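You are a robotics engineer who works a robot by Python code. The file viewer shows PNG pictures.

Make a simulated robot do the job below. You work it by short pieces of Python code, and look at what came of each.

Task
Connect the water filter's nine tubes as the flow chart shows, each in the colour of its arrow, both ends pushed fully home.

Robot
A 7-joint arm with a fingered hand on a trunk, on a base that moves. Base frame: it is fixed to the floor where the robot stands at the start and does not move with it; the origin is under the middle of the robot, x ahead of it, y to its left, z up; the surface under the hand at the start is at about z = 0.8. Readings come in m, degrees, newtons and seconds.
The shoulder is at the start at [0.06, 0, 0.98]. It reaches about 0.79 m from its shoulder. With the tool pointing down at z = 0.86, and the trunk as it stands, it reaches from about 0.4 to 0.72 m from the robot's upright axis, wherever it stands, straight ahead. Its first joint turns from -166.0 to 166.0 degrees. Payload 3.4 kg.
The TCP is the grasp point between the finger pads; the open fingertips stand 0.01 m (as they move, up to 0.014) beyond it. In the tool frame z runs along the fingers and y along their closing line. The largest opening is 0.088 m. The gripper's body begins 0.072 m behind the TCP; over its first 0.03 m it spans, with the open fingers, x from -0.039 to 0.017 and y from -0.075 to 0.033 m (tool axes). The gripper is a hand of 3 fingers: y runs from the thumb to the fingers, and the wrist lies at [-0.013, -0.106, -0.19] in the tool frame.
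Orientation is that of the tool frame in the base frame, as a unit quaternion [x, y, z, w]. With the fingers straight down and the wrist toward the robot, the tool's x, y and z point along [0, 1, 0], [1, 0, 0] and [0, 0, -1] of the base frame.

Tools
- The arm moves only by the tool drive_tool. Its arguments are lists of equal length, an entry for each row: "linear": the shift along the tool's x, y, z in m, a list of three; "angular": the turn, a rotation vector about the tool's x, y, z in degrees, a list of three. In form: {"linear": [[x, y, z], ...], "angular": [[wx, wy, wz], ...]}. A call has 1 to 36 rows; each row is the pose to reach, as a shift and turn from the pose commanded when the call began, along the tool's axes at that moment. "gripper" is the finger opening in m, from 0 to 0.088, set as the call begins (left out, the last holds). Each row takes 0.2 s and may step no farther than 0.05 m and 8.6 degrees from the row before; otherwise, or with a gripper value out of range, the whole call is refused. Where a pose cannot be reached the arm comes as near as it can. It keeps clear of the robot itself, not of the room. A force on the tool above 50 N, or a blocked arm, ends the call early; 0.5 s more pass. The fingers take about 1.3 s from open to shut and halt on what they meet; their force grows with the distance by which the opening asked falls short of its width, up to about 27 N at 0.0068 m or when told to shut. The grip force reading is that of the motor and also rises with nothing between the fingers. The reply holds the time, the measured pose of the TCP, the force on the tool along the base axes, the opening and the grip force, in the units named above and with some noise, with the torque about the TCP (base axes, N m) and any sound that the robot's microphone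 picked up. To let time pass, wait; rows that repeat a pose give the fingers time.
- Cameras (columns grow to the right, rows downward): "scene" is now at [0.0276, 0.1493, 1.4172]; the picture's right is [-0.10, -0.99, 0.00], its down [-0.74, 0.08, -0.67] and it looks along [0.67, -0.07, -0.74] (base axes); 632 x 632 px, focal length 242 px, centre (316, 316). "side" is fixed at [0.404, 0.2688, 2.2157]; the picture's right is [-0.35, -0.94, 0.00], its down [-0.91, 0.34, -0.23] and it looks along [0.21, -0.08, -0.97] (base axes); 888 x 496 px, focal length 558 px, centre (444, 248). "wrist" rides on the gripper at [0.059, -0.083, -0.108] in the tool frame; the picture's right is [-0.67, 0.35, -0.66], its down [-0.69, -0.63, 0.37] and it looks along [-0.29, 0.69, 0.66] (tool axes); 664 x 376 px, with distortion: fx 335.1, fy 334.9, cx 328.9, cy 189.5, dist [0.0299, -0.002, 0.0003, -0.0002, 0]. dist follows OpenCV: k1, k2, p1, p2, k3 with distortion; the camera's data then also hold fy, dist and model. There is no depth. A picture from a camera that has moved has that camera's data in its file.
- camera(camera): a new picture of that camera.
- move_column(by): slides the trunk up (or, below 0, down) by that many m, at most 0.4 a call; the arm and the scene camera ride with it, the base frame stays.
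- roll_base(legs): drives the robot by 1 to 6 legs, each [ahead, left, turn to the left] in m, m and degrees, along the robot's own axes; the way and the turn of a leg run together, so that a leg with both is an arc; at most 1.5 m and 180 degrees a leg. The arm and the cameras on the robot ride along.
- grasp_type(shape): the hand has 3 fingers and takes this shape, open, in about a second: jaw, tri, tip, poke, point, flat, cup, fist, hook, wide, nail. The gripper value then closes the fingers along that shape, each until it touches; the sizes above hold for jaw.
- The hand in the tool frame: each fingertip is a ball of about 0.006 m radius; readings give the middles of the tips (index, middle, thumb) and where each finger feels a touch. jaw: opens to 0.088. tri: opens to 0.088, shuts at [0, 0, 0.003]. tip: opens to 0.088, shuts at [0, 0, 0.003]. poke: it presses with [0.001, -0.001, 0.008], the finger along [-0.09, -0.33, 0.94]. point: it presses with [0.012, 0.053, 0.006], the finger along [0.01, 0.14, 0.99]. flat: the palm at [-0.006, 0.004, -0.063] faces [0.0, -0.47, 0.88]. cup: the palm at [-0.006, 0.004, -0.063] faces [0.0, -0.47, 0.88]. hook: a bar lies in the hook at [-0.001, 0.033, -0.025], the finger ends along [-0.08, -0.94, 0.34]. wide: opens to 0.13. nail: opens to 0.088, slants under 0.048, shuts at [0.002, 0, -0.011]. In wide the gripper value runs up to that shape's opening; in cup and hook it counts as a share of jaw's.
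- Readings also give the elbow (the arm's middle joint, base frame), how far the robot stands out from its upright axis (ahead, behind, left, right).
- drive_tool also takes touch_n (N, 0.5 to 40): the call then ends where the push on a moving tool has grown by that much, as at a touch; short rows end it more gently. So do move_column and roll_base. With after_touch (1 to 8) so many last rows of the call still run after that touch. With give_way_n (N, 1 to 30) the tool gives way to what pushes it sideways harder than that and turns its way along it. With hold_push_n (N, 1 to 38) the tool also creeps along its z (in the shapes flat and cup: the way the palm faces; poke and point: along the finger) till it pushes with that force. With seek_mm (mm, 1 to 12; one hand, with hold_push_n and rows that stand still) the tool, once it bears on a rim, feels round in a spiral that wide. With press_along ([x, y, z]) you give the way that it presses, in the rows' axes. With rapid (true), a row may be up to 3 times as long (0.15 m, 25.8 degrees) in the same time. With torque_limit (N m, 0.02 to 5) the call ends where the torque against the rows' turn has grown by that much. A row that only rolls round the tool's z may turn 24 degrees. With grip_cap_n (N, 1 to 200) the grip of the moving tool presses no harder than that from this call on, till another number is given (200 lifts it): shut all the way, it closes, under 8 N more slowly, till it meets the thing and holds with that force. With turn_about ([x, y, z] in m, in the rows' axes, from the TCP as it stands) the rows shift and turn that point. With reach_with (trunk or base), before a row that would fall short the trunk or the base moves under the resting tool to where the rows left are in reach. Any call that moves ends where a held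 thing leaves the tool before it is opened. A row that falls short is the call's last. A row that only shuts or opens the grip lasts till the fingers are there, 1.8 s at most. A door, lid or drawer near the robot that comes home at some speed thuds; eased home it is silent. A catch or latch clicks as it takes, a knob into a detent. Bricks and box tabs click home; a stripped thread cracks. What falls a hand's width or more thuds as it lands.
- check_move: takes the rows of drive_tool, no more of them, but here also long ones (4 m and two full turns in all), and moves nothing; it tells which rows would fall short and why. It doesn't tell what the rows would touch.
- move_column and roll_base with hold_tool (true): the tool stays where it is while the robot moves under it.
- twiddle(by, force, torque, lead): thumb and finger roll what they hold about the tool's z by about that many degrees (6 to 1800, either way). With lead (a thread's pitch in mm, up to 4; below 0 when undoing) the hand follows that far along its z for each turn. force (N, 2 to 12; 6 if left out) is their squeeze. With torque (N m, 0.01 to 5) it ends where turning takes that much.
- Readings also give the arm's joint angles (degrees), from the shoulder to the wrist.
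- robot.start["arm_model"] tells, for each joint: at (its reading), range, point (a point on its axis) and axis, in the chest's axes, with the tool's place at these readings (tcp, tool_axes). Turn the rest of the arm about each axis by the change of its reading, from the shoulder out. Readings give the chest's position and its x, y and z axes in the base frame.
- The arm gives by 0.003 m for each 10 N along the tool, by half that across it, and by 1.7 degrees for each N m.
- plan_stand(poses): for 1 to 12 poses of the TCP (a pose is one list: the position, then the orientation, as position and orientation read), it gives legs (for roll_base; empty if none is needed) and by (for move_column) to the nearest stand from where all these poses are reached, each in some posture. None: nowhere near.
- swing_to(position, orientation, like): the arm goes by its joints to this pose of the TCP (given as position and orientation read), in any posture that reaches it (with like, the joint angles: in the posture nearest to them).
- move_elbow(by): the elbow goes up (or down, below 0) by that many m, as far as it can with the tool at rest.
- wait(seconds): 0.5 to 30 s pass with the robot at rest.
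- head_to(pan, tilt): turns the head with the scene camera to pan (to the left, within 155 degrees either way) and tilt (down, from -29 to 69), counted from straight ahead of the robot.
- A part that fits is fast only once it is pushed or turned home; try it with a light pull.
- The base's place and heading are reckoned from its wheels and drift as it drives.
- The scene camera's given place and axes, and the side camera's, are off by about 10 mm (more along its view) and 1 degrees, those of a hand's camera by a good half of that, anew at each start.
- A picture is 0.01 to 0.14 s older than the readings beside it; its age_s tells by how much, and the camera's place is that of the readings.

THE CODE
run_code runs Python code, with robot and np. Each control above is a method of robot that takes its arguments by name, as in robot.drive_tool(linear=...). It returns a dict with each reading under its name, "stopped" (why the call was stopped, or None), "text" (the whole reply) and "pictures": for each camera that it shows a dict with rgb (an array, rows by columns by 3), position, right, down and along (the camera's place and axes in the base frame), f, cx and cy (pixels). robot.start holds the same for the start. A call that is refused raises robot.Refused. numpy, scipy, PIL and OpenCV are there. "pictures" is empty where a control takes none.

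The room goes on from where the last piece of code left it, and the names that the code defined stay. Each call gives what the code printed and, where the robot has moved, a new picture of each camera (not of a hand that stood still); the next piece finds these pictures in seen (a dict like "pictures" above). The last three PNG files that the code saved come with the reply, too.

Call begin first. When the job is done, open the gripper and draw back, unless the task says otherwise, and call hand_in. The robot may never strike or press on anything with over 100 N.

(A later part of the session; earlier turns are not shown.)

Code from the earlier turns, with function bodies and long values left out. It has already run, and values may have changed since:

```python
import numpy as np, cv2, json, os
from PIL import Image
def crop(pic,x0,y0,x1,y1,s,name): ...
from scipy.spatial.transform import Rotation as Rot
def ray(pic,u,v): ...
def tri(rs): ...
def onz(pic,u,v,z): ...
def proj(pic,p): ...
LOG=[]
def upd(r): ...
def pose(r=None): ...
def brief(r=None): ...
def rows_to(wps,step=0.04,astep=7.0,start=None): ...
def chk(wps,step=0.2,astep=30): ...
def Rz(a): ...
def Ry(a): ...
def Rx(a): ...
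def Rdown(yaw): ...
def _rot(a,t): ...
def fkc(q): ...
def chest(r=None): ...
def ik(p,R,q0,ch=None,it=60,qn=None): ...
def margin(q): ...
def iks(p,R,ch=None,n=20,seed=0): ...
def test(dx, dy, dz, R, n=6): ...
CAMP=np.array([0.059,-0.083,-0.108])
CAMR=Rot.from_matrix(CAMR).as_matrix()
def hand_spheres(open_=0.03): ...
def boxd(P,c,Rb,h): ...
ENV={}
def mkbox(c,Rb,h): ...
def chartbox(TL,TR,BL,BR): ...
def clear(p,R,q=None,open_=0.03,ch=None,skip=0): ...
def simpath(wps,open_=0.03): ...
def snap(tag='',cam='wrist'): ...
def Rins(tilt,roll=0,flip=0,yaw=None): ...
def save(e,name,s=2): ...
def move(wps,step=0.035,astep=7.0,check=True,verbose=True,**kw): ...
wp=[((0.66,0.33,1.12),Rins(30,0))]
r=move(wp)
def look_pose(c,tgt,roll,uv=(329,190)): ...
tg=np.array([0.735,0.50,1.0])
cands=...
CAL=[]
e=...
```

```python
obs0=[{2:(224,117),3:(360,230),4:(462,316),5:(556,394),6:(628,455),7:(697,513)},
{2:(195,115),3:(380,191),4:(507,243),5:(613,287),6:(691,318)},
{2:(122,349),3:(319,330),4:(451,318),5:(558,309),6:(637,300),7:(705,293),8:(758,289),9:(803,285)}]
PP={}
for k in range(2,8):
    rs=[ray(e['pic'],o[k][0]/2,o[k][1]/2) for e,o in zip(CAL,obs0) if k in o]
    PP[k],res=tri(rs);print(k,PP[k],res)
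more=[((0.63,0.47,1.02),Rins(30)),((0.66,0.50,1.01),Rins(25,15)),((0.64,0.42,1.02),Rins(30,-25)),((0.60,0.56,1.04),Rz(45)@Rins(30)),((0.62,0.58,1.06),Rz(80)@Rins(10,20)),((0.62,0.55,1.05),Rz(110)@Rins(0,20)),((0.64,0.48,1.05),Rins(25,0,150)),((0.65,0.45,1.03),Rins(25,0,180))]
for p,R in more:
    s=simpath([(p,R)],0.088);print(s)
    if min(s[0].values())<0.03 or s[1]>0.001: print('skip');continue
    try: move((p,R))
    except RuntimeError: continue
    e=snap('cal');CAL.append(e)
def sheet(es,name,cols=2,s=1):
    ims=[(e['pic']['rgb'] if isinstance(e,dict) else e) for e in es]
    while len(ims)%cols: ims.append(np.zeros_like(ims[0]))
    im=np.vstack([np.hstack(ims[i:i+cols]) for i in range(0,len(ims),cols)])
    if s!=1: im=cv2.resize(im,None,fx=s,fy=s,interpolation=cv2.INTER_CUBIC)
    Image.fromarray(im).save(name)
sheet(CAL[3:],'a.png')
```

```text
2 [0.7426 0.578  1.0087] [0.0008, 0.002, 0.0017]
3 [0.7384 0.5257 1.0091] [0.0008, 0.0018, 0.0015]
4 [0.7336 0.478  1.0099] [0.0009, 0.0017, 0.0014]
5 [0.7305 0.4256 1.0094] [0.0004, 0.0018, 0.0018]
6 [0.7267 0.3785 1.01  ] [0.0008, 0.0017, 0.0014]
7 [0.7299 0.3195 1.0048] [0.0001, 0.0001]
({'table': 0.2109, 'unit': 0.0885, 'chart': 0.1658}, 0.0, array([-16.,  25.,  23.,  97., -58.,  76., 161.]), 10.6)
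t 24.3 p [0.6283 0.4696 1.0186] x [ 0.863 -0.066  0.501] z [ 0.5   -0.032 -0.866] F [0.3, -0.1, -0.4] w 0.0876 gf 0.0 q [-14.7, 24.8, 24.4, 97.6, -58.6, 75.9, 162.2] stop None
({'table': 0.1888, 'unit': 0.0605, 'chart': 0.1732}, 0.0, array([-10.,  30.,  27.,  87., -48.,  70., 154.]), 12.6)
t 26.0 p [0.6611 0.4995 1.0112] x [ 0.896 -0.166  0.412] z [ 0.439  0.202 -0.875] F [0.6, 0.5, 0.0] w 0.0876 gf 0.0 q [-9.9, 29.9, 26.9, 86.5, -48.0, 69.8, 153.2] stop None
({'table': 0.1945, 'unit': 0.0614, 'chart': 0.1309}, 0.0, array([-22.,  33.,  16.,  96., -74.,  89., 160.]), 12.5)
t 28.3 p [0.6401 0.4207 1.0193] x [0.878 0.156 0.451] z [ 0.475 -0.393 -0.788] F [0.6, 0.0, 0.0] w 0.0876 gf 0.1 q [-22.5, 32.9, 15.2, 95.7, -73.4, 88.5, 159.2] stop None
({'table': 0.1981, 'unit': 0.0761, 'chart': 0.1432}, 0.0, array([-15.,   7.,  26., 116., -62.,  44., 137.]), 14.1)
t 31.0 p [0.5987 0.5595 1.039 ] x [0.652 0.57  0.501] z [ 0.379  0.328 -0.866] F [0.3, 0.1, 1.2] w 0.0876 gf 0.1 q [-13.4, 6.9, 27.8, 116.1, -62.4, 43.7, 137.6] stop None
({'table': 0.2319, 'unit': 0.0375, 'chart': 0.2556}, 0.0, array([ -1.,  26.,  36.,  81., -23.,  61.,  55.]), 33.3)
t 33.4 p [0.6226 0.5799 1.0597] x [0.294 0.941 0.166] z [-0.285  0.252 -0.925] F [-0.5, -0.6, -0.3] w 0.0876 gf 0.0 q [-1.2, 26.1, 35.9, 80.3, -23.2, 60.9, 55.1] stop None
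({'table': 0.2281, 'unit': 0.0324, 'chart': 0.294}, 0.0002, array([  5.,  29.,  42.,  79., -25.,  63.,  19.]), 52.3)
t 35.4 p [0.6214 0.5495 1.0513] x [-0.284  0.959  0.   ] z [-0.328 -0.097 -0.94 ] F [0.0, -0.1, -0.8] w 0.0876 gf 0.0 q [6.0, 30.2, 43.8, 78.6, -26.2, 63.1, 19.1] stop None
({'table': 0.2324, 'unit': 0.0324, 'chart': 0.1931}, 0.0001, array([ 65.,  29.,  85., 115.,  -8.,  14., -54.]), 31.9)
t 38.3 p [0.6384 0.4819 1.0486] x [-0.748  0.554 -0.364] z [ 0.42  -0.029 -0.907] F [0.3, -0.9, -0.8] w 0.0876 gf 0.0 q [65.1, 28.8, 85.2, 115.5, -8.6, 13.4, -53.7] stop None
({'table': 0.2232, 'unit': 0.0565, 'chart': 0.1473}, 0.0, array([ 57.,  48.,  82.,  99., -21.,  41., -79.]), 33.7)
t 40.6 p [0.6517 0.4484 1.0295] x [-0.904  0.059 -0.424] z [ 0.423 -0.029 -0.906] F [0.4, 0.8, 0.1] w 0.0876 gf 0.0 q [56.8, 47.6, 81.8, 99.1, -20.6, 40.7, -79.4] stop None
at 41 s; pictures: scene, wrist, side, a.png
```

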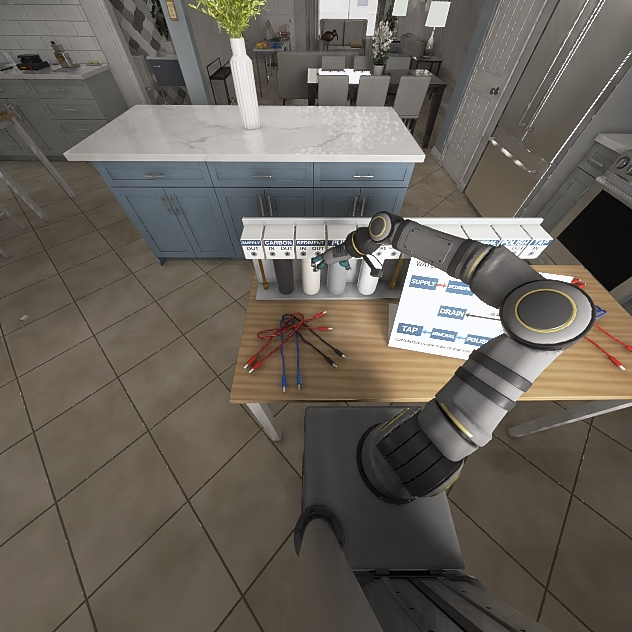

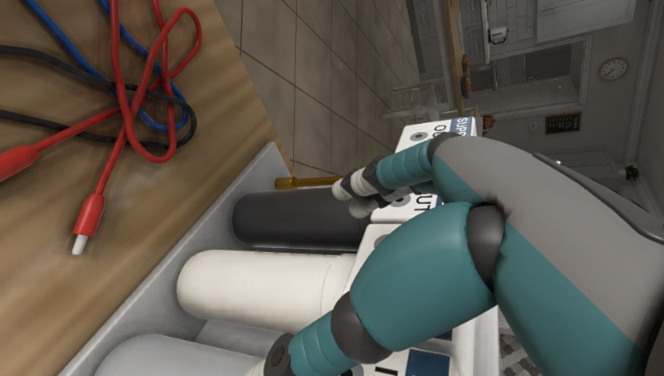

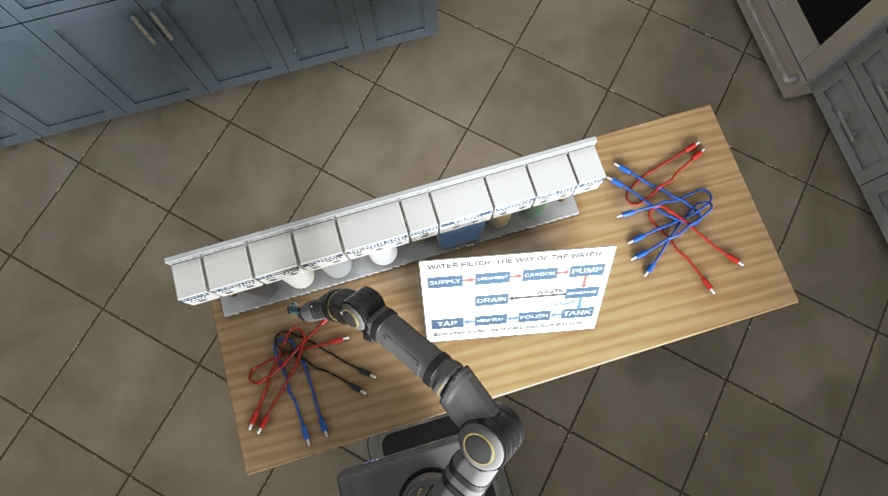

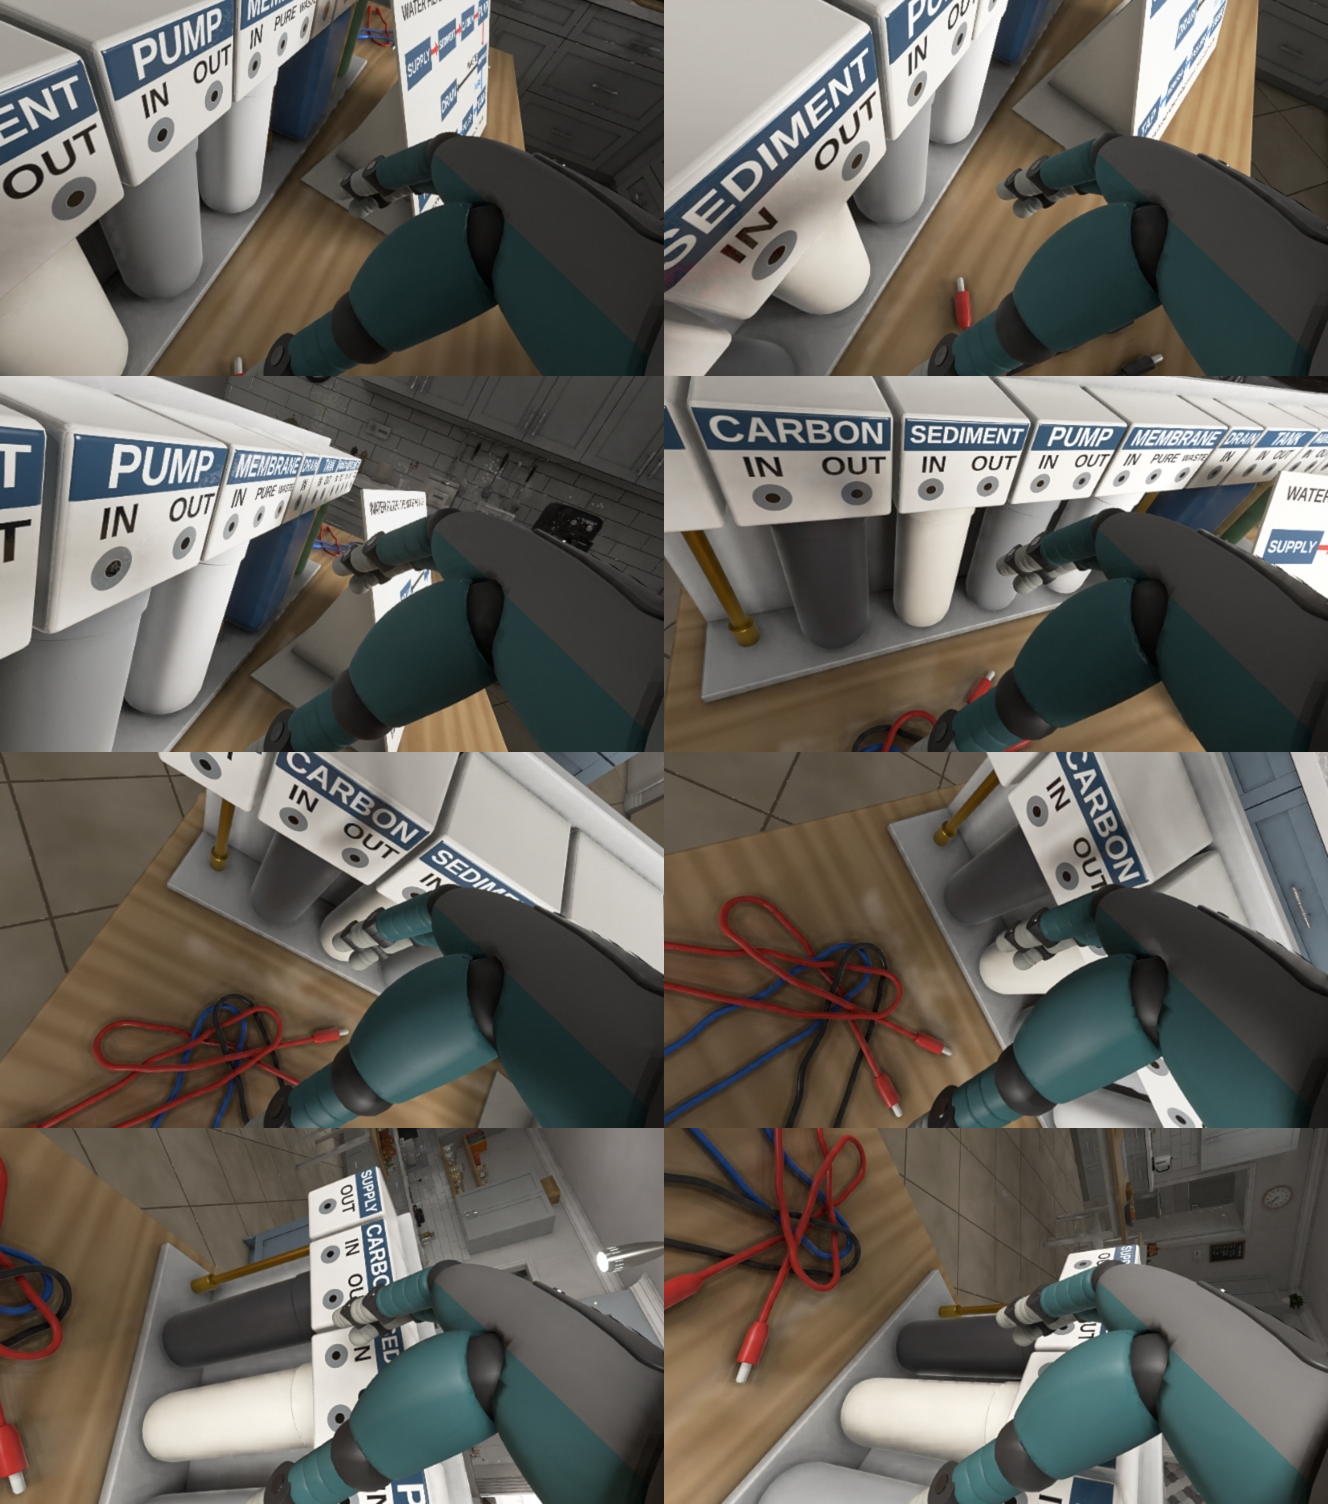

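```python
from scipy.optimize import least_squares
KW=np.array([[335.1,0,328.9],[0,334.9,189.5],[0,0,1]]);DW=np.array([0.0299,-0.002,0.0003,-0.0002,0])
# nominal camera mount from all logged pictures
ps=[];Rs=[]
for e in LOG:
    p,R=pose(e['r']);w=e['pic'];ps.append(R.T@(w['position']-p));Rs.append(R.T@np.c_[w['right'],w['down'],w['along']])
NP_=np.mean(ps,0);NR_=Rot.from_matrix(np.array(Rs)).mean().as_matrix()
print(NP_,np.std(ps,0),np.degrees(np.std([Rot.from_matrix(NR_.T@r).as_rotvec() for r in Rs],0)))
def toolpose(e):
    # average of the reading and of what the picture's place implies
    p,R=pose(e['r']);w=e['pic']
    Rc=Rot.from_matrix(np.c_[w['right'],w['down'],w['along']]).as_matrix();R2=Rc@NR_.T;p2=w['position']-R2@NP_
    return (p+p2)/2,Rot.from_matrix(np.array([R,R2])).mean().as_matrix()
HE={'p':NP_.copy(),'R':NR_.copy()}
def campose(e,he=None):
    he=he or HE;p,R=e.get('tp') or toolpose(e);return p+R@he['p'],R@he['R']
def projc(c):
    x=c[...,0]/c[...,2];y=c[...,1]/c[...,2];r2=x*x+y*y;k=1+DW[0]*r2+DW[1]*r2*r2
    xd=x*k+2*DW[2]*x*y+DW[3]*(r2+2*x*x);yd=y*k+DW[2]*(r2+2*y*y)+2*DW[3]*x*y
    return np.stack([KW[0,0]*xd+KW[0,2],KW[1,1]*yd+KW[1,2]],-1)
def wproj(e,X,he=None):
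    o,Rc=campose(e,he);return projc((np.array(X)-o)@Rc)
def cray(u,v):
    x,y=cv2.undistortPoints(np.array([[[u,v]]],float),KW,DW)[0,0];d=np.array([x,y,1.]);return d/np.linalg.norm(d)
def wray(e,u,v):
    o,Rc=campose(e);return o,Rc@cray(u,v)
def ortho(e,c,ex,ey,hx,hy,res):
    gx=np.arange(-hx,hx+res/2,res);gy=np.arange(-hy,hy+res/2,res)
    X=np.array(c)+gx[None,:,None]*ex+gy[:,None,None]*ey
    o,Rc=campose(e);cc=(X-o)@Rc;uv=projc(cc);bad=(cc[...,2]<0.01)|(np.hypot(cc[...,0],cc[...,1])>1.5*cc[...,2]);uv[bad]=-100
    return cv2.remap(e['pic']['rgb'],(uv[...,0]-0.5).astype('f4'),(uv[...,1]-0.5).astype('f4'),cv2.INTER_CUBIC)
VO=np.array([0,0.060,0.108,0.160,0.208,0.260,0.308,0.360,0.408,0.456,0.514,0.594,0.642,0.710,0.758,0.810,0.858,0.918])
U={'yaw':-4.2,'o':PP[4]+0.208*(Rz(-4.2)@[0,1,0])}
def axes(): Rr=Rz(U['yaw']);return Rr[:,0],Rr[:,1],np.array([0,0,1.])
def port(k): return U['o']-VO[k]*axes()[1]
res=0.00025
g=np.arange(-0.0125,0.0125+res/2,res);rr=np.hypot(*np.meshgrid(g,g))
TPL=cv2.GaussianBlur(np.where(rr<0.0038,30,np.where(rr<0.010,130,200)).astype('f4'),(0,0),2)
def detect(e,k,search=0.012):
    N,V,Z=axes();c=port(k);uv=wproj(e,c);o,Rc=campose(e)
    if ((c-o)@Rc)[2]<0.03 or not(8<uv[0]<656 and 8<uv[1]<368): return None
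    d=c-o
    if d@N/np.linalg.norm(d)<0.2: return None
    h=0.0125+search
    im=ortho(e,c,-V,-Z,h,h,res);gr=im.astype('f4').mean(2)
    m=cv2.matchTemplate(gr,TPL,cv2.TM_CCOEFF_NORMED);_,s,_,(x,y)=cv2.minMaxLoc(m)
    if not(0<x<m.shape[1]-1 and 0<y<m.shape[0]-1): return None
    x2=x+0.5*(m[y,x-1]-m[y,x+1])/(m[y,x-1]-2*m[y,x]+m[y,x+1]);y2=y+0.5*(m[y-1,x]-m[y+1,x])/(m[y-1,x]-2*m[y,x]+m[y+1,x])
    X=c-V*(x2*res-search)-Z*(y2*res-search)
    return s,wproj(e,X),X,im
OBS=[];tiles=[]
for i,e in enumerate(CAL):
    e['tp']=toolpose(e);s=''
    for k in range(10):
        d=detect(e,k)
        if d is not None:
            s+=' %d:%.2f'%(k,d[0])
            if d[0]>0.85: OBS.append((i,k,d[1]));tiles.append(d[3])
    print(i,s)
sheet(tiles[:40],'a.png',8)
```

```text
[ 0.0587 -0.0829 -0.1083] [0.0007 0.0011 0.0009] [0.0972 0.0896 0.0729]
0  2:0.99 3:0.99 4:0.99 5:0.99 6:0.99 7:0.98 8:0.55 9:-0.00
1  2:0.98 3:0.96 4:0.99 5:0.99 6:0.98 7:0.50
2  2:0.98 3:0.98 4:0.99 5:0.99 6:0.98 7:0.98 8:0.96 9:0.96
3  4:0.96 5:0.99 6:0.99 7:0.98 8:0.97
4  3:0.86 4:0.92 5:0.98 6:0.97
5  5:0.97 6:0.97 7:0.97 8:0.97 9:0.96
6  1:0.97 2:0.96 3:0.99 4:0.99 5:0.99 6:0.99 7:0.98 8:0.97 9:0.96
7  1:0.96 2:0.94 6:0.10 8:-0.01
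8  1:0.98 2:0.94 4:0.42 6:0.27
9  0:0.99 1:0.99 2:0.83 3:0.96 4:0.49
10  0:0.91 2:0.43 3:0.45 4:0.41
at 41 s; pictures: a.png
```

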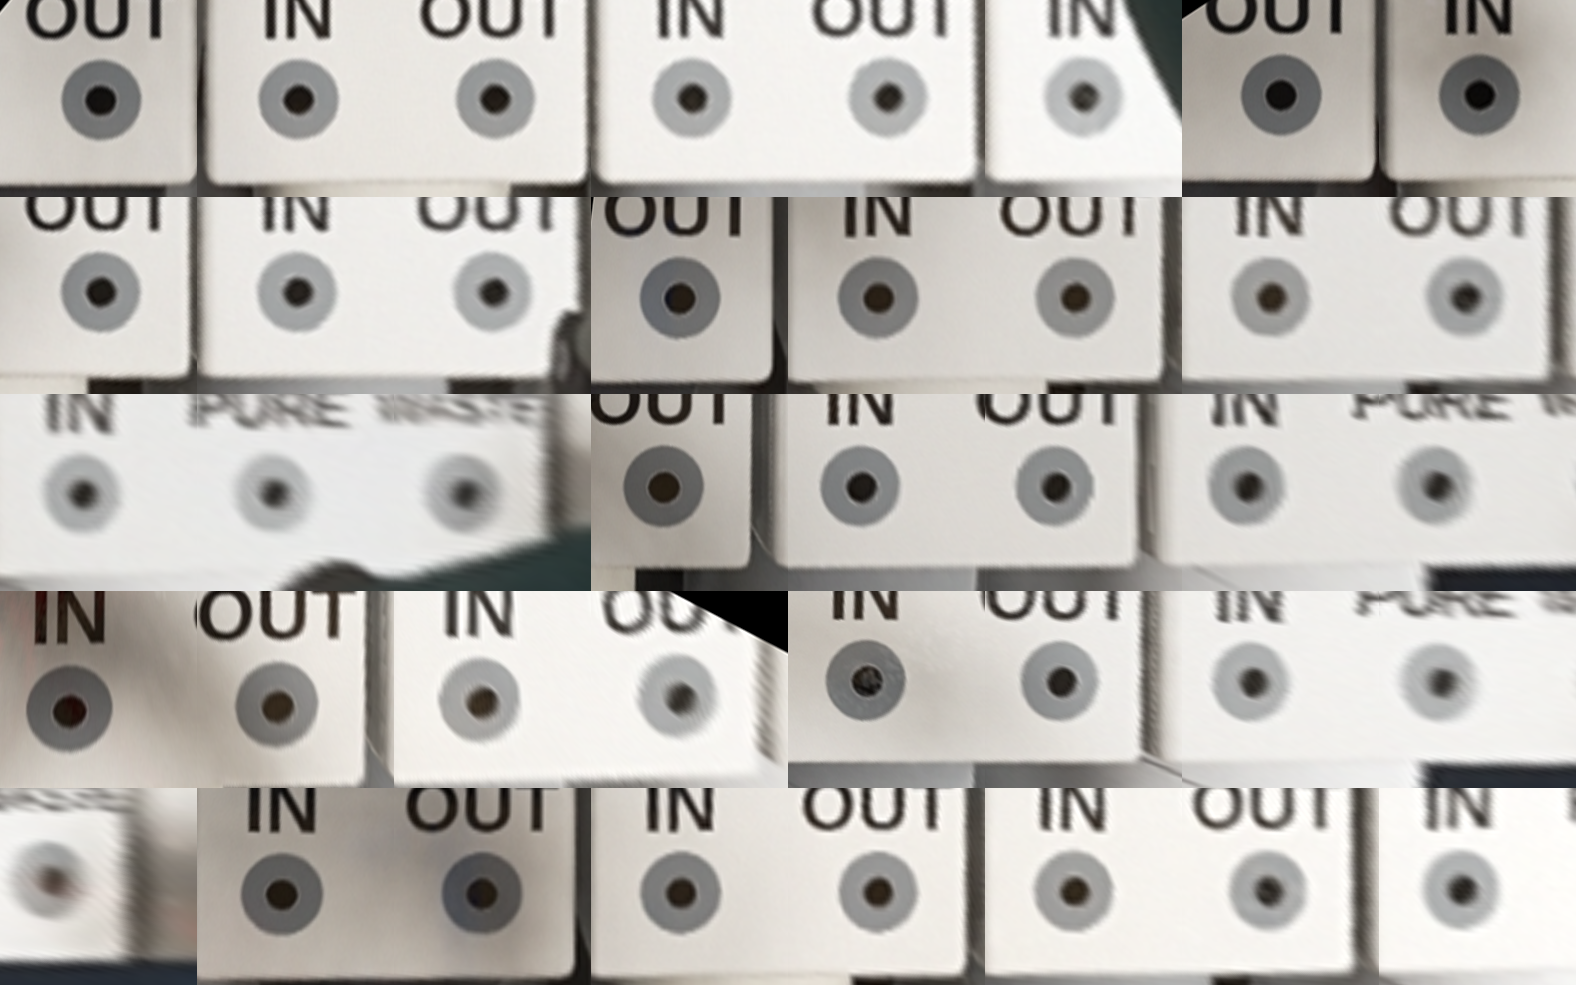

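```python
def ba(views,OBS,ks,fixhe=False):
    nv=len(views);ks=list(ks)
    def unpack(x):
        he={'p':NP_+x[:3],'R':NR_@Rot.from_rotvec(x[3:6]).as_matrix()}
        o=x[6:9];yaw=x[9];vo=VO.copy();vo[ks[1:]]=x[10:10+len(ks)-1];dv=x[10+len(ks)-1:].reshape(nv,6)
        return he,o,yaw,vo,dv
    def f(x):
        he,o,yaw,vo,dv=unpack(x);V=Rz(yaw)[:,1];r=[]
        cp=[]
        for e,d in zip(views,dv):
            p,R=e['tp'];p=p+d[:3];R=R@Rot.from_rotvec(d[3:]).as_matrix();cp.append((p+R@he['p'],R@he['R']))
        for i,k,uv in OBS:
            r+=list((projc((o-vo[k]*V-cp[i][0])@cp[i][1])-uv)/0.25)
        r+=list((dv[:,:3]/0.0006).ravel())+list((dv[:,3:]/np.radians(0.1)).ravel())
        r+=list(x[:3]/0.006)+list(x[3:6]/np.radians(0.7))
        return np.array(r)
    x0=np.r_[np.zeros(6),U['o'],U['yaw'],VO[ks[1:]],np.zeros(nv*6)]
    s=least_squares(f,x0,x_scale=np.r_[np.full(9,1e-3),0.1,np.full(len(x0)-10,1e-3)],loss='soft_l1')
    cov=np.linalg.inv(s.jac.T@s.jac);print('sd he',np.sqrt(np.diag(cov))[:10])
    r=f(s.x);print('pix rms',np.sqrt(np.mean(r[:2*len(OBS)]**2))*0.25)
    return unpack(s.x)
he,o,yaw,vo,dv=ba(CAL,OBS,range(10))
print(he['p']-NP_,np.degrees(Rot.from_matrix(NR_.T@he['R']).as_rotvec()),o,yaw,vo[:10]);print(np.c_[dv[:,:3]*1000,np.degrees(dv[:,3:])].round(2))
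rs=[upd(robot.wait(seconds=0.5)) for i in range(8)]
for r in rs: print(r['position'],r['orientation'],r['robot x, y, heading'],r['chest position'],r['wrist_force'])
```

```text
sd he [0.0006 0.0006 0.0009 0.0022 0.0022 0.0024 0.0008 0.0011 0.0009 0.2121]
pix rms 0.08361721867707451
[ 0.0012  0.0034 -0.001 ] [0.923  0.1474 0.1494] [0.7407 0.6821 1.0214] -3.325013452280953 [0.     0.0576 0.1034 0.1533 0.1992 0.2491 0.295  0.345  0.3909 0.437 ]
[[ 0.03  0.15  0.61 -0.03  0.01  0.  ]
 [ 0.39  0.35 -0.16  0.02  0.01 -0.01]
 [ 0.03  0.02 -0.68  0.05 -0.    0.02]
 [-0.03  0.17 -0.04 -0.   -0.   -0.05]
 [-0.01 -0.03 -0.08  0.05 -0.01 -0.  ]
 [-0.7  -0.18  0.32 -0.03  0.    0.02]
 [ 0.15 -0.53  0.07 -0.04 -0.04 -0.02]
 [-0.06  0.42  0.01  0.01  0.   -0.02]
 [ 0.    0.04  0.14 -0.01  0.01  0.  ]
 [-0.04 -0.55 -0.36 -0.    0.02  0.04]
 [ 0.07 -0.01  0.11 -0.01 -0.    0.01]]
[0.6507, 0.449, 1.0304] [0.032, 0.976, -0.008, 0.217] [0.1139, 0.3691, -4.2] [0.1111, 0.3715, 1.0785] [0.3, 0.0, -0.7]
[0.6507, 0.449, 1.0304] [0.032, 0.976, -0.008, 0.217] [0.1139, 0.3691, -4.2] [0.1111, 0.3715, 1.0785] [-0.5, -0.6, -1.1]
[0.6508, 0.449, 1.0304] [0.032, 0.976, -0.008, 0.217] [0.1139, 0.3691, -4.2] [0.1111, 0.3715, 1.0785] [0.5, 0.1, 0.2]
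[0.6508, 0.449, 1.0304] [0.032, 0.976, -0.008, 0.217] [0.1139, 0.3691, -4.2] [0.1111, 0.3715, 1.0785] [0.1, 0.3, -0.1]
[0.6508, 0.449, 1.0304] [0.032, 0.976, -0.008, 0.217] [0.1139, 0.3691, -4.2] [0.1111, 0.3715, 1.0785] [0.8, 0.7, -0.8]
[0.6508, 0.449, 1.0304] [0.032, 0.976, -0.008, 0.217] [0.1139, 0.3691, -4.2] [0.1111, 0.3715, 1.0785] [-0.2, -0.5, -0.7]
[0.6508, 0.449, 1.0304] [0.032, 0.976, -0.008, 0.217] [0.1139, 0.3691, -4.2] [0.1111, 0.3715, 1.0785] [-0.1, 0.6, 0.1]
[0.6508, 0.449, 1.0304] [0.032, 0.976, -0.008, 0.217] [0.1139, 0.3691, -4.2] [0.1111, 0.3715, 1.0785] [1.0, -0.1, 0.4]
at 45 s; pictures: scene, wrist, side
```

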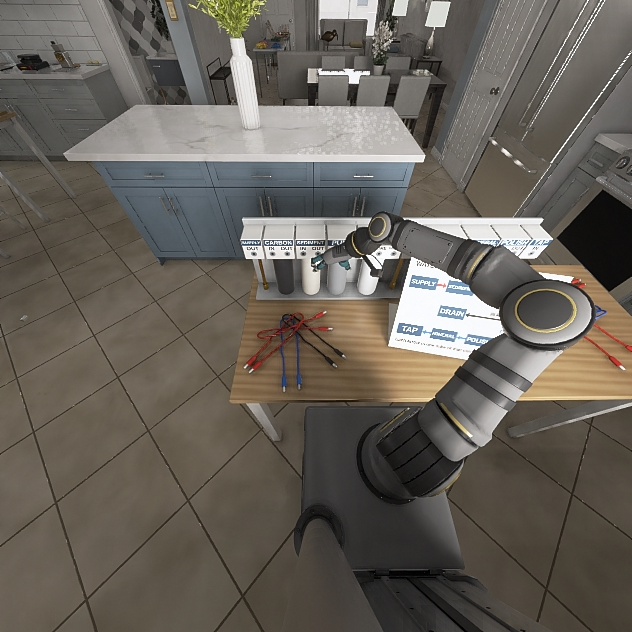

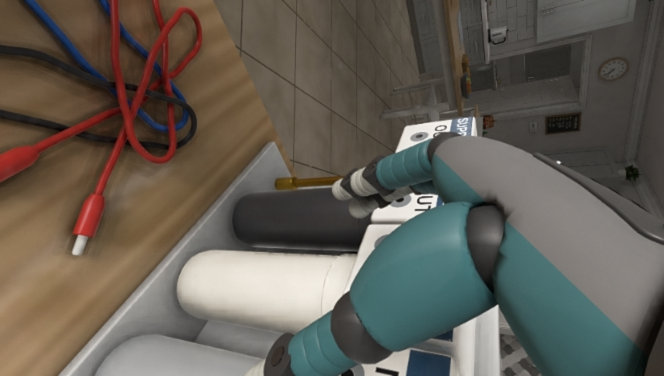

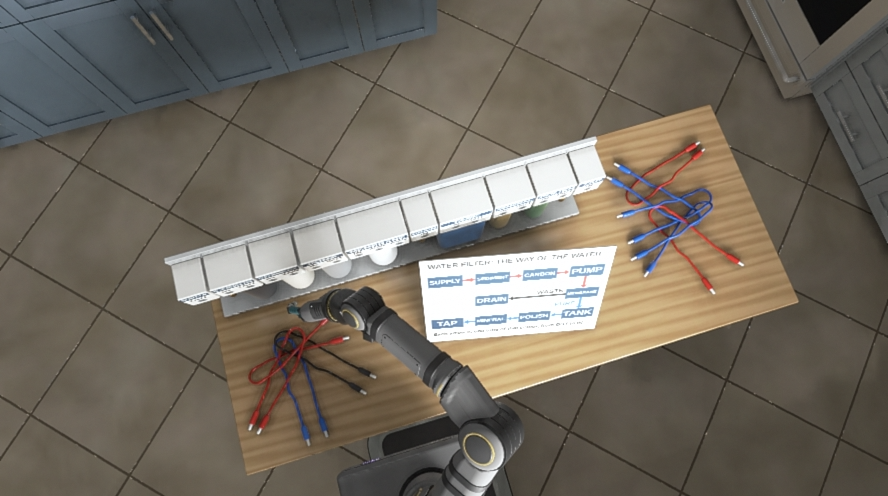

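```python
def tp_pic(e):
    w=e['pic'];Rc=Rot.from_matrix(np.c_[w['right'],w['down'],w['along']]).as_matrix();R2=Rc@NR_.T;return w['position']-R2@NP_,R2
for name,fn in(('pic',tp_pic),('read',lambda e:pose(e['r']))):
    for e in CAL: e['tp']=fn(e)
    he_,o_,yaw_,vo_,dv_=ba(CAL,OBS,range(10))
    print(name,he_['p']-NP_,np.degrees(Rot.from_matrix(NR_.T@he_['R']).as_rotvec()),o_,yaw_,vo_[:10]);print(np.c_[dv_[:,:3]*1000,np.degrees(dv_[:,3:])].std(0))
```

```text
sd he [0.0007 0.0006 0.001  0.0023 0.0024 0.0025 0.0009 0.0012 0.001  0.2231]
pix rms 0.08593815218363068
pic [ 0.0012  0.0036 -0.002 ] [0.8675 0.1487 0.2313] [0.7406 0.6817 1.0225] -3.437595935810476 [0.     0.0576 0.1034 0.1533 0.1991 0.249  0.2948 0.3446 0.3904 0.4363]
[0.3861 0.4275 0.566  0.0399 0.0284 0.0237]
sd he [0.0007 0.0006 0.001  0.0022 0.0023 0.0024 0.0009 0.0011 0.0009 0.2127]
pix rms 0.08396083388284979
read [0.0012 0.0031 0.0002] [0.9739 0.1618 0.0562] [0.7408 0.6825 1.0203] -3.1992867372630625 [0.     0.0577 0.1035 0.1534 0.1993 0.2494 0.2955 0.3456 0.3918 0.4381]
[0.3243 0.5187 0.2445 0.0285 0.0177 0.0413]
at 45 s; pictures: none, as the robot has not moved
```

```python
for e in CAL: e['tp']=toolpose(e)
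HE.update(he);U['o']=o.copy();U['yaw']=yaw
VO[:10]=[0,0.0577,0.1036,0.1535,0.1994,0.2494,0.2954,0.3454,0.3914,0.4374];VO[10:]=[0.4945,0.570,0.616,0.6816,0.7276,0.7776,0.8236,0.881]
def snap(tag='',cam='wrist',wait=0.5):
    r=upd(robot.wait(seconds=wait))
    pic=robot.camera(camera=cam)['pictures'][cam]
    e={'pic':pic,'r':{k:v for k,v in r.items() if k!='pictures'},'tag':tag,'cam':cam}
    if cam=='wrist': e['tp']=toolpose(e)
    LOG.append(e);return e
def setenv():
    N,V,Z=axes();c=U['o']+N*0.045-V*0.44;c[2]=0.935
    ENV['unit']=mkbox(c,Rz(U['yaw']),(0.045,0.478,0.137))
setenv()
wp=[((0.60,0.48,1.05),Rdown(130)),((0.56,0.52,0.98),Rdown(90)@Rx(25))]
print(simpath(wp,0.088));move(wp)
e1=snap('heapL');save(e1,'a.png')
wp=[((0.56,0.44,0.93),Rdown(45)@Rx(15))]
print(simpath(wp,0.088));move(wp)
e2=snap('heapL');save(e2,'b.png')
for sh in('tri','tip','nail','jaw'):
    r=upd(robot.grasp_type(shape=sh));print(sh,r['fingertips'])
    for gw in(0.03,0.013):
        r=upd(robot.drive_tool(linear=[[0,0,0]]*2,angular=[[0,0,0]]*2,gripper=gw));print('  ',gw,r['width'],r['fingertips'])
    e=snap(sh)
sheet(LOG[-4:],'c.png')
```

```text
({'table': 0.1542, 'unit': 0.0608, 'chart': 0.1553}, 0.0001, array([ 14.,  23.,  45., 102., -26.,  53.,  38.]), 38.3)
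t 48.7 p [0.5607 0.5215 0.9809] x [ 0.001  1.    -0.003] z [-0.42  -0.002 -0.908] F [-0.3, 0.3, -0.5] w 0.0876 gf 0.1 q [13.6, 23.1, 45.6, 101.3, -26.8, 53.7, 38.7] stop None
({'table': 0.1122, 'unit': 0.0858, 'chart': 0.1247}, 0.0, array([  7.,  17.,  30., 116., -41.,  45.,  91.]), 30.6)
t 51.1 p [0.5603 0.4405 0.9334] x [0.708 0.706 0.001] z [-0.184  0.186 -0.965] F [0.0, -0.2, -0.5] w 0.0876 gf 0.1 q [6.1, 16.6, 28.9, 116.4, -39.7, 45.4, 89.8] stop None
tri [[0.0066, 0.0488, 0.0022], [-0.007, 0.0494, 0.0031], [0.0002, -0.0501, 0.001]]
   0.03 0.0303 [[0.0072, 0.0192, 0.0034], [-0.0073, 0.0204, 0.0039], [0.0002, -0.0197, 0.002]]
   0.013 0.013 [[0.0076, 0.0116, 0.0034], [-0.0079, 0.0122, 0.0035], [-0.0001, -0.0125, 0.0019]]
tip [[0.0007, 0.0497, 0.002], [-0.0082, -0.0031, -0.0378], [-0.0003, -0.0486, 0.001]]
   0.03 0.0285 [[0.0005, 0.0199, 0.0032], [-0.0074, -0.0028, -0.0393], [0.0006, -0.0223, 0.0024]]
   0.013 0.0143 [[0.0011, 0.0113, 0.0034], [-0.008, -0.0029, -0.0392], [0.0011, -0.0116, 0.0021]]
nail [[0.0, 0.0495, 0.002], [-0.0081, -0.0032, -0.0388], [0.0006, -0.049, 0.0015]]
   0.03 0.0305 [[0.0015, 0.0211, -0.0114], [-0.0081, -0.0032, -0.0388], [0.0009, -0.0221, -0.0115]]
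   0.013 0.0122 [[0.0019, 0.0118, -0.0092], [-0.0071, -0.0033, -0.0391], [0.0024, -0.0131, -0.0109]]
jaw [[0.0035, 0.0484, 0.0024], [-0.0098, 0.0437, 0.0026], [0.0005, -0.0479, 0.0019]]
   0.03 0.0315 [[0.005, 0.0209, 0.0031], [-0.0095, 0.021, 0.0025], [-0.0003, -0.0211, 0.0023]]
   0.013 0.0118 [[0.005, 0.0133, 0.0032], [-0.0089, 0.0114, 0.0025], [0.0001, -0.0149, 0.0026]]
at 71 s; pictures: scene, wrist, side, a.png, b.png, c.png
```

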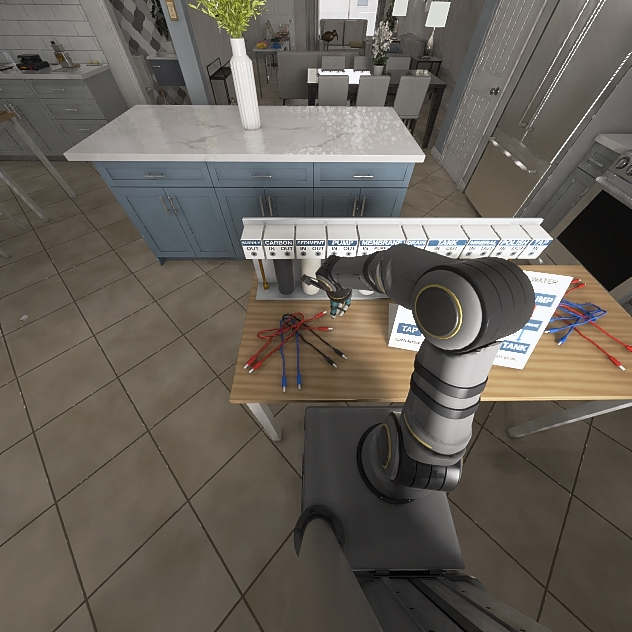

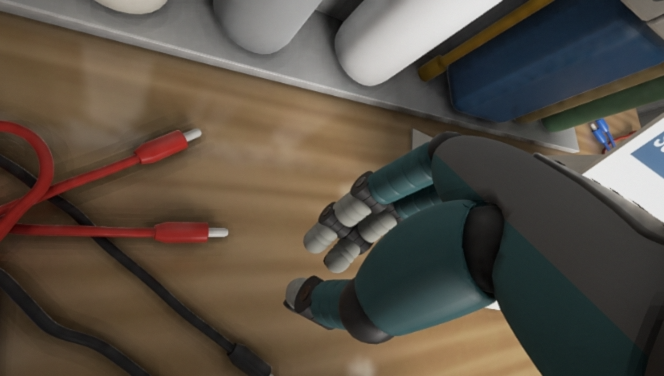

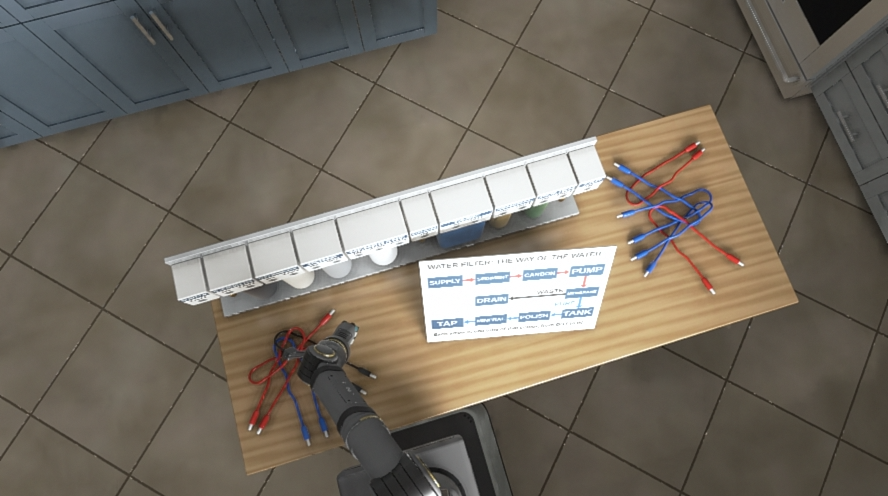

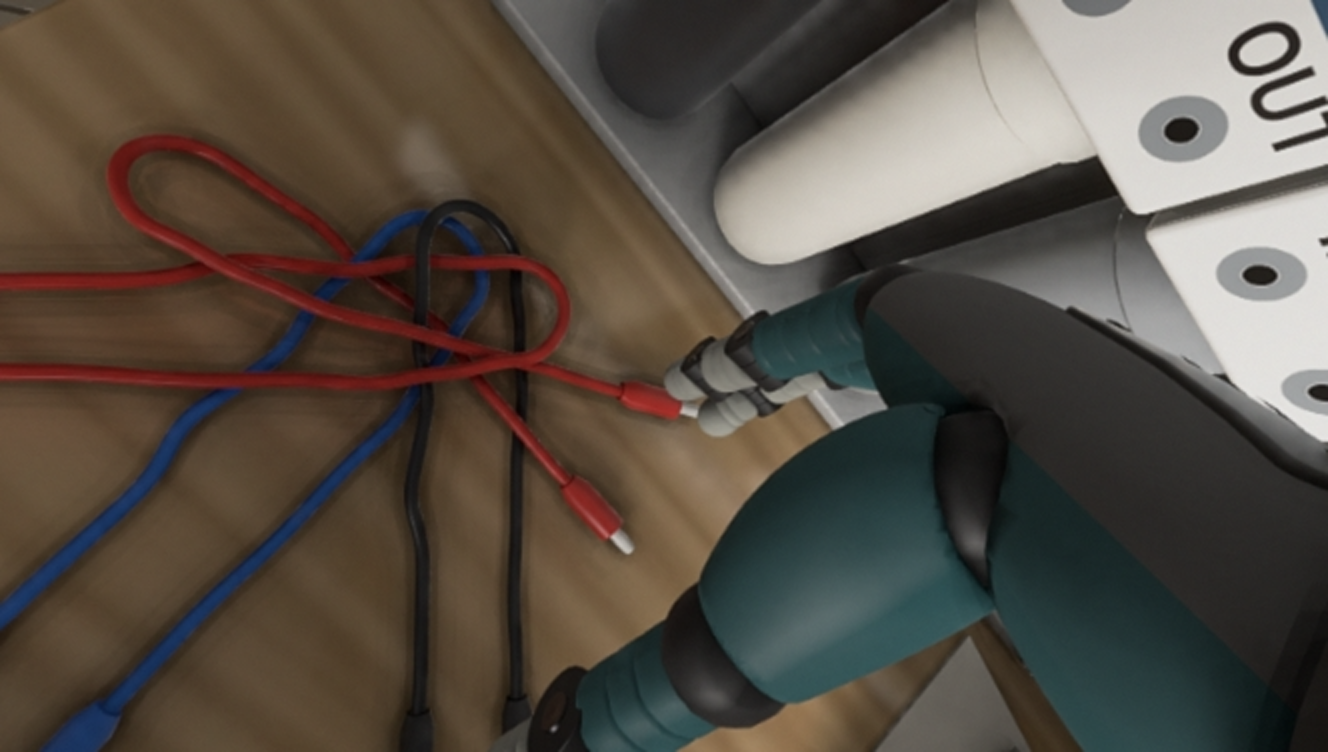

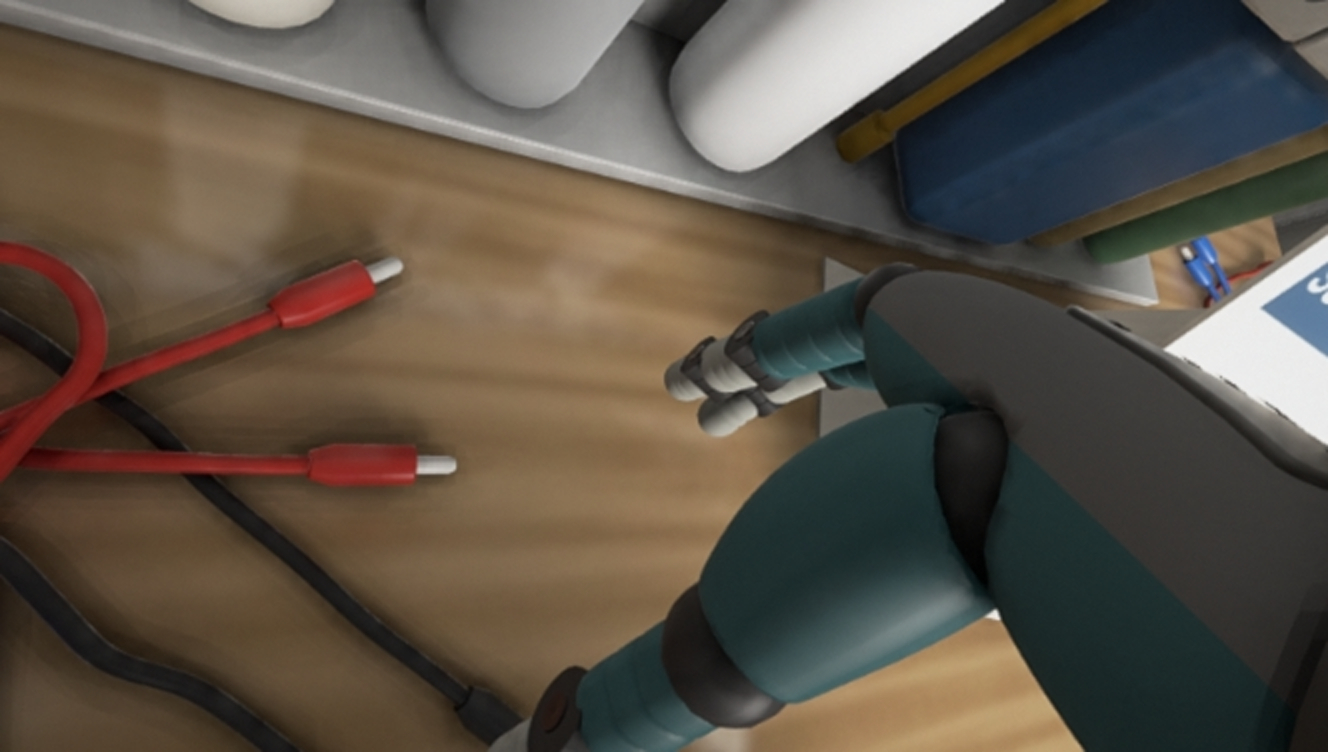

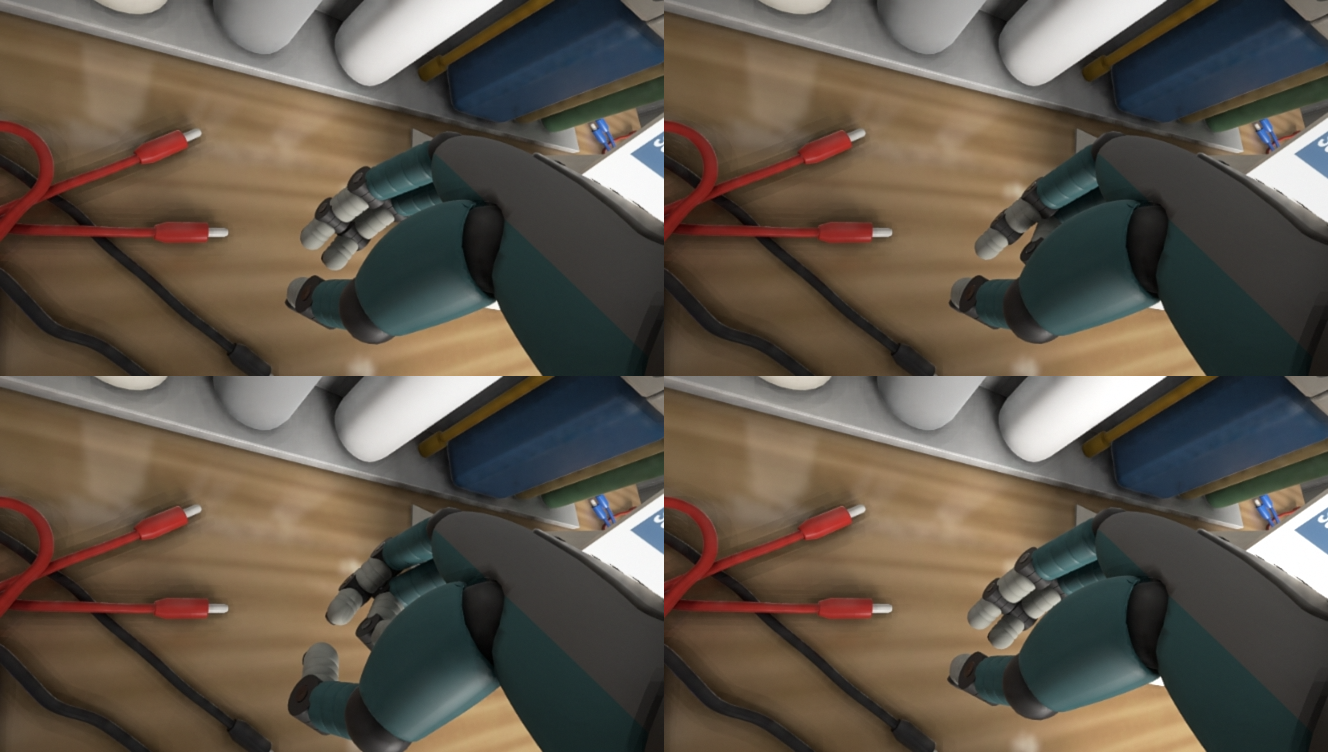

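```python
def t2(a,b): return tri([wray(e1,a[0]/2,a[1]/2),wray(e2,b[0]/2,b[1]/2)])
tip,r_=t2((631,552),(457,464));print(tip,r_)
sh_,r_=t2((613,531),(416,464));print(sh_,r_)
re_,r_=t2((567,483),(309,465));print(re_,r_)
print(np.linalg.norm(tip-sh_),np.linalg.norm(sh_-re_))
print(t2((621,394),(273,316)))
print('chart foot',t2((971,637),(826,257)))
def wonz(e,u,v,z):
    o,d=wray(e,u,v);return o+d*(z-o[2])/d[2]
a=(tip-re_);a[2]=0;a/=np.linalg.norm(a);b=np.cross([0,0,1],a)
ims=[ortho(e,sh_,a,-b,0.045,0.02,0.0001) for e in(e1,e2)]
sheet(ims,'a.png',1)
crop(e2['pic'],120,110,250,260,7,'b.png')
```

```text
[0.5874 0.4368 0.8007] [0.0008, 0.0008]
[0.5884 0.4529 0.8044] [0.0007, 0.0007]
[0.5903 0.4876 0.8069] [0.0009, 0.0009]
0.01653737735620616 0.034845036817620544
(array([0.6384, 0.4976, 0.8158]), [0.0012, 0.0012])
chart foot (array([0.7293, 0.1236, 0.7311]), [0.0004, 0.0004])
at 71 s; pictures: a.png, b.png
```

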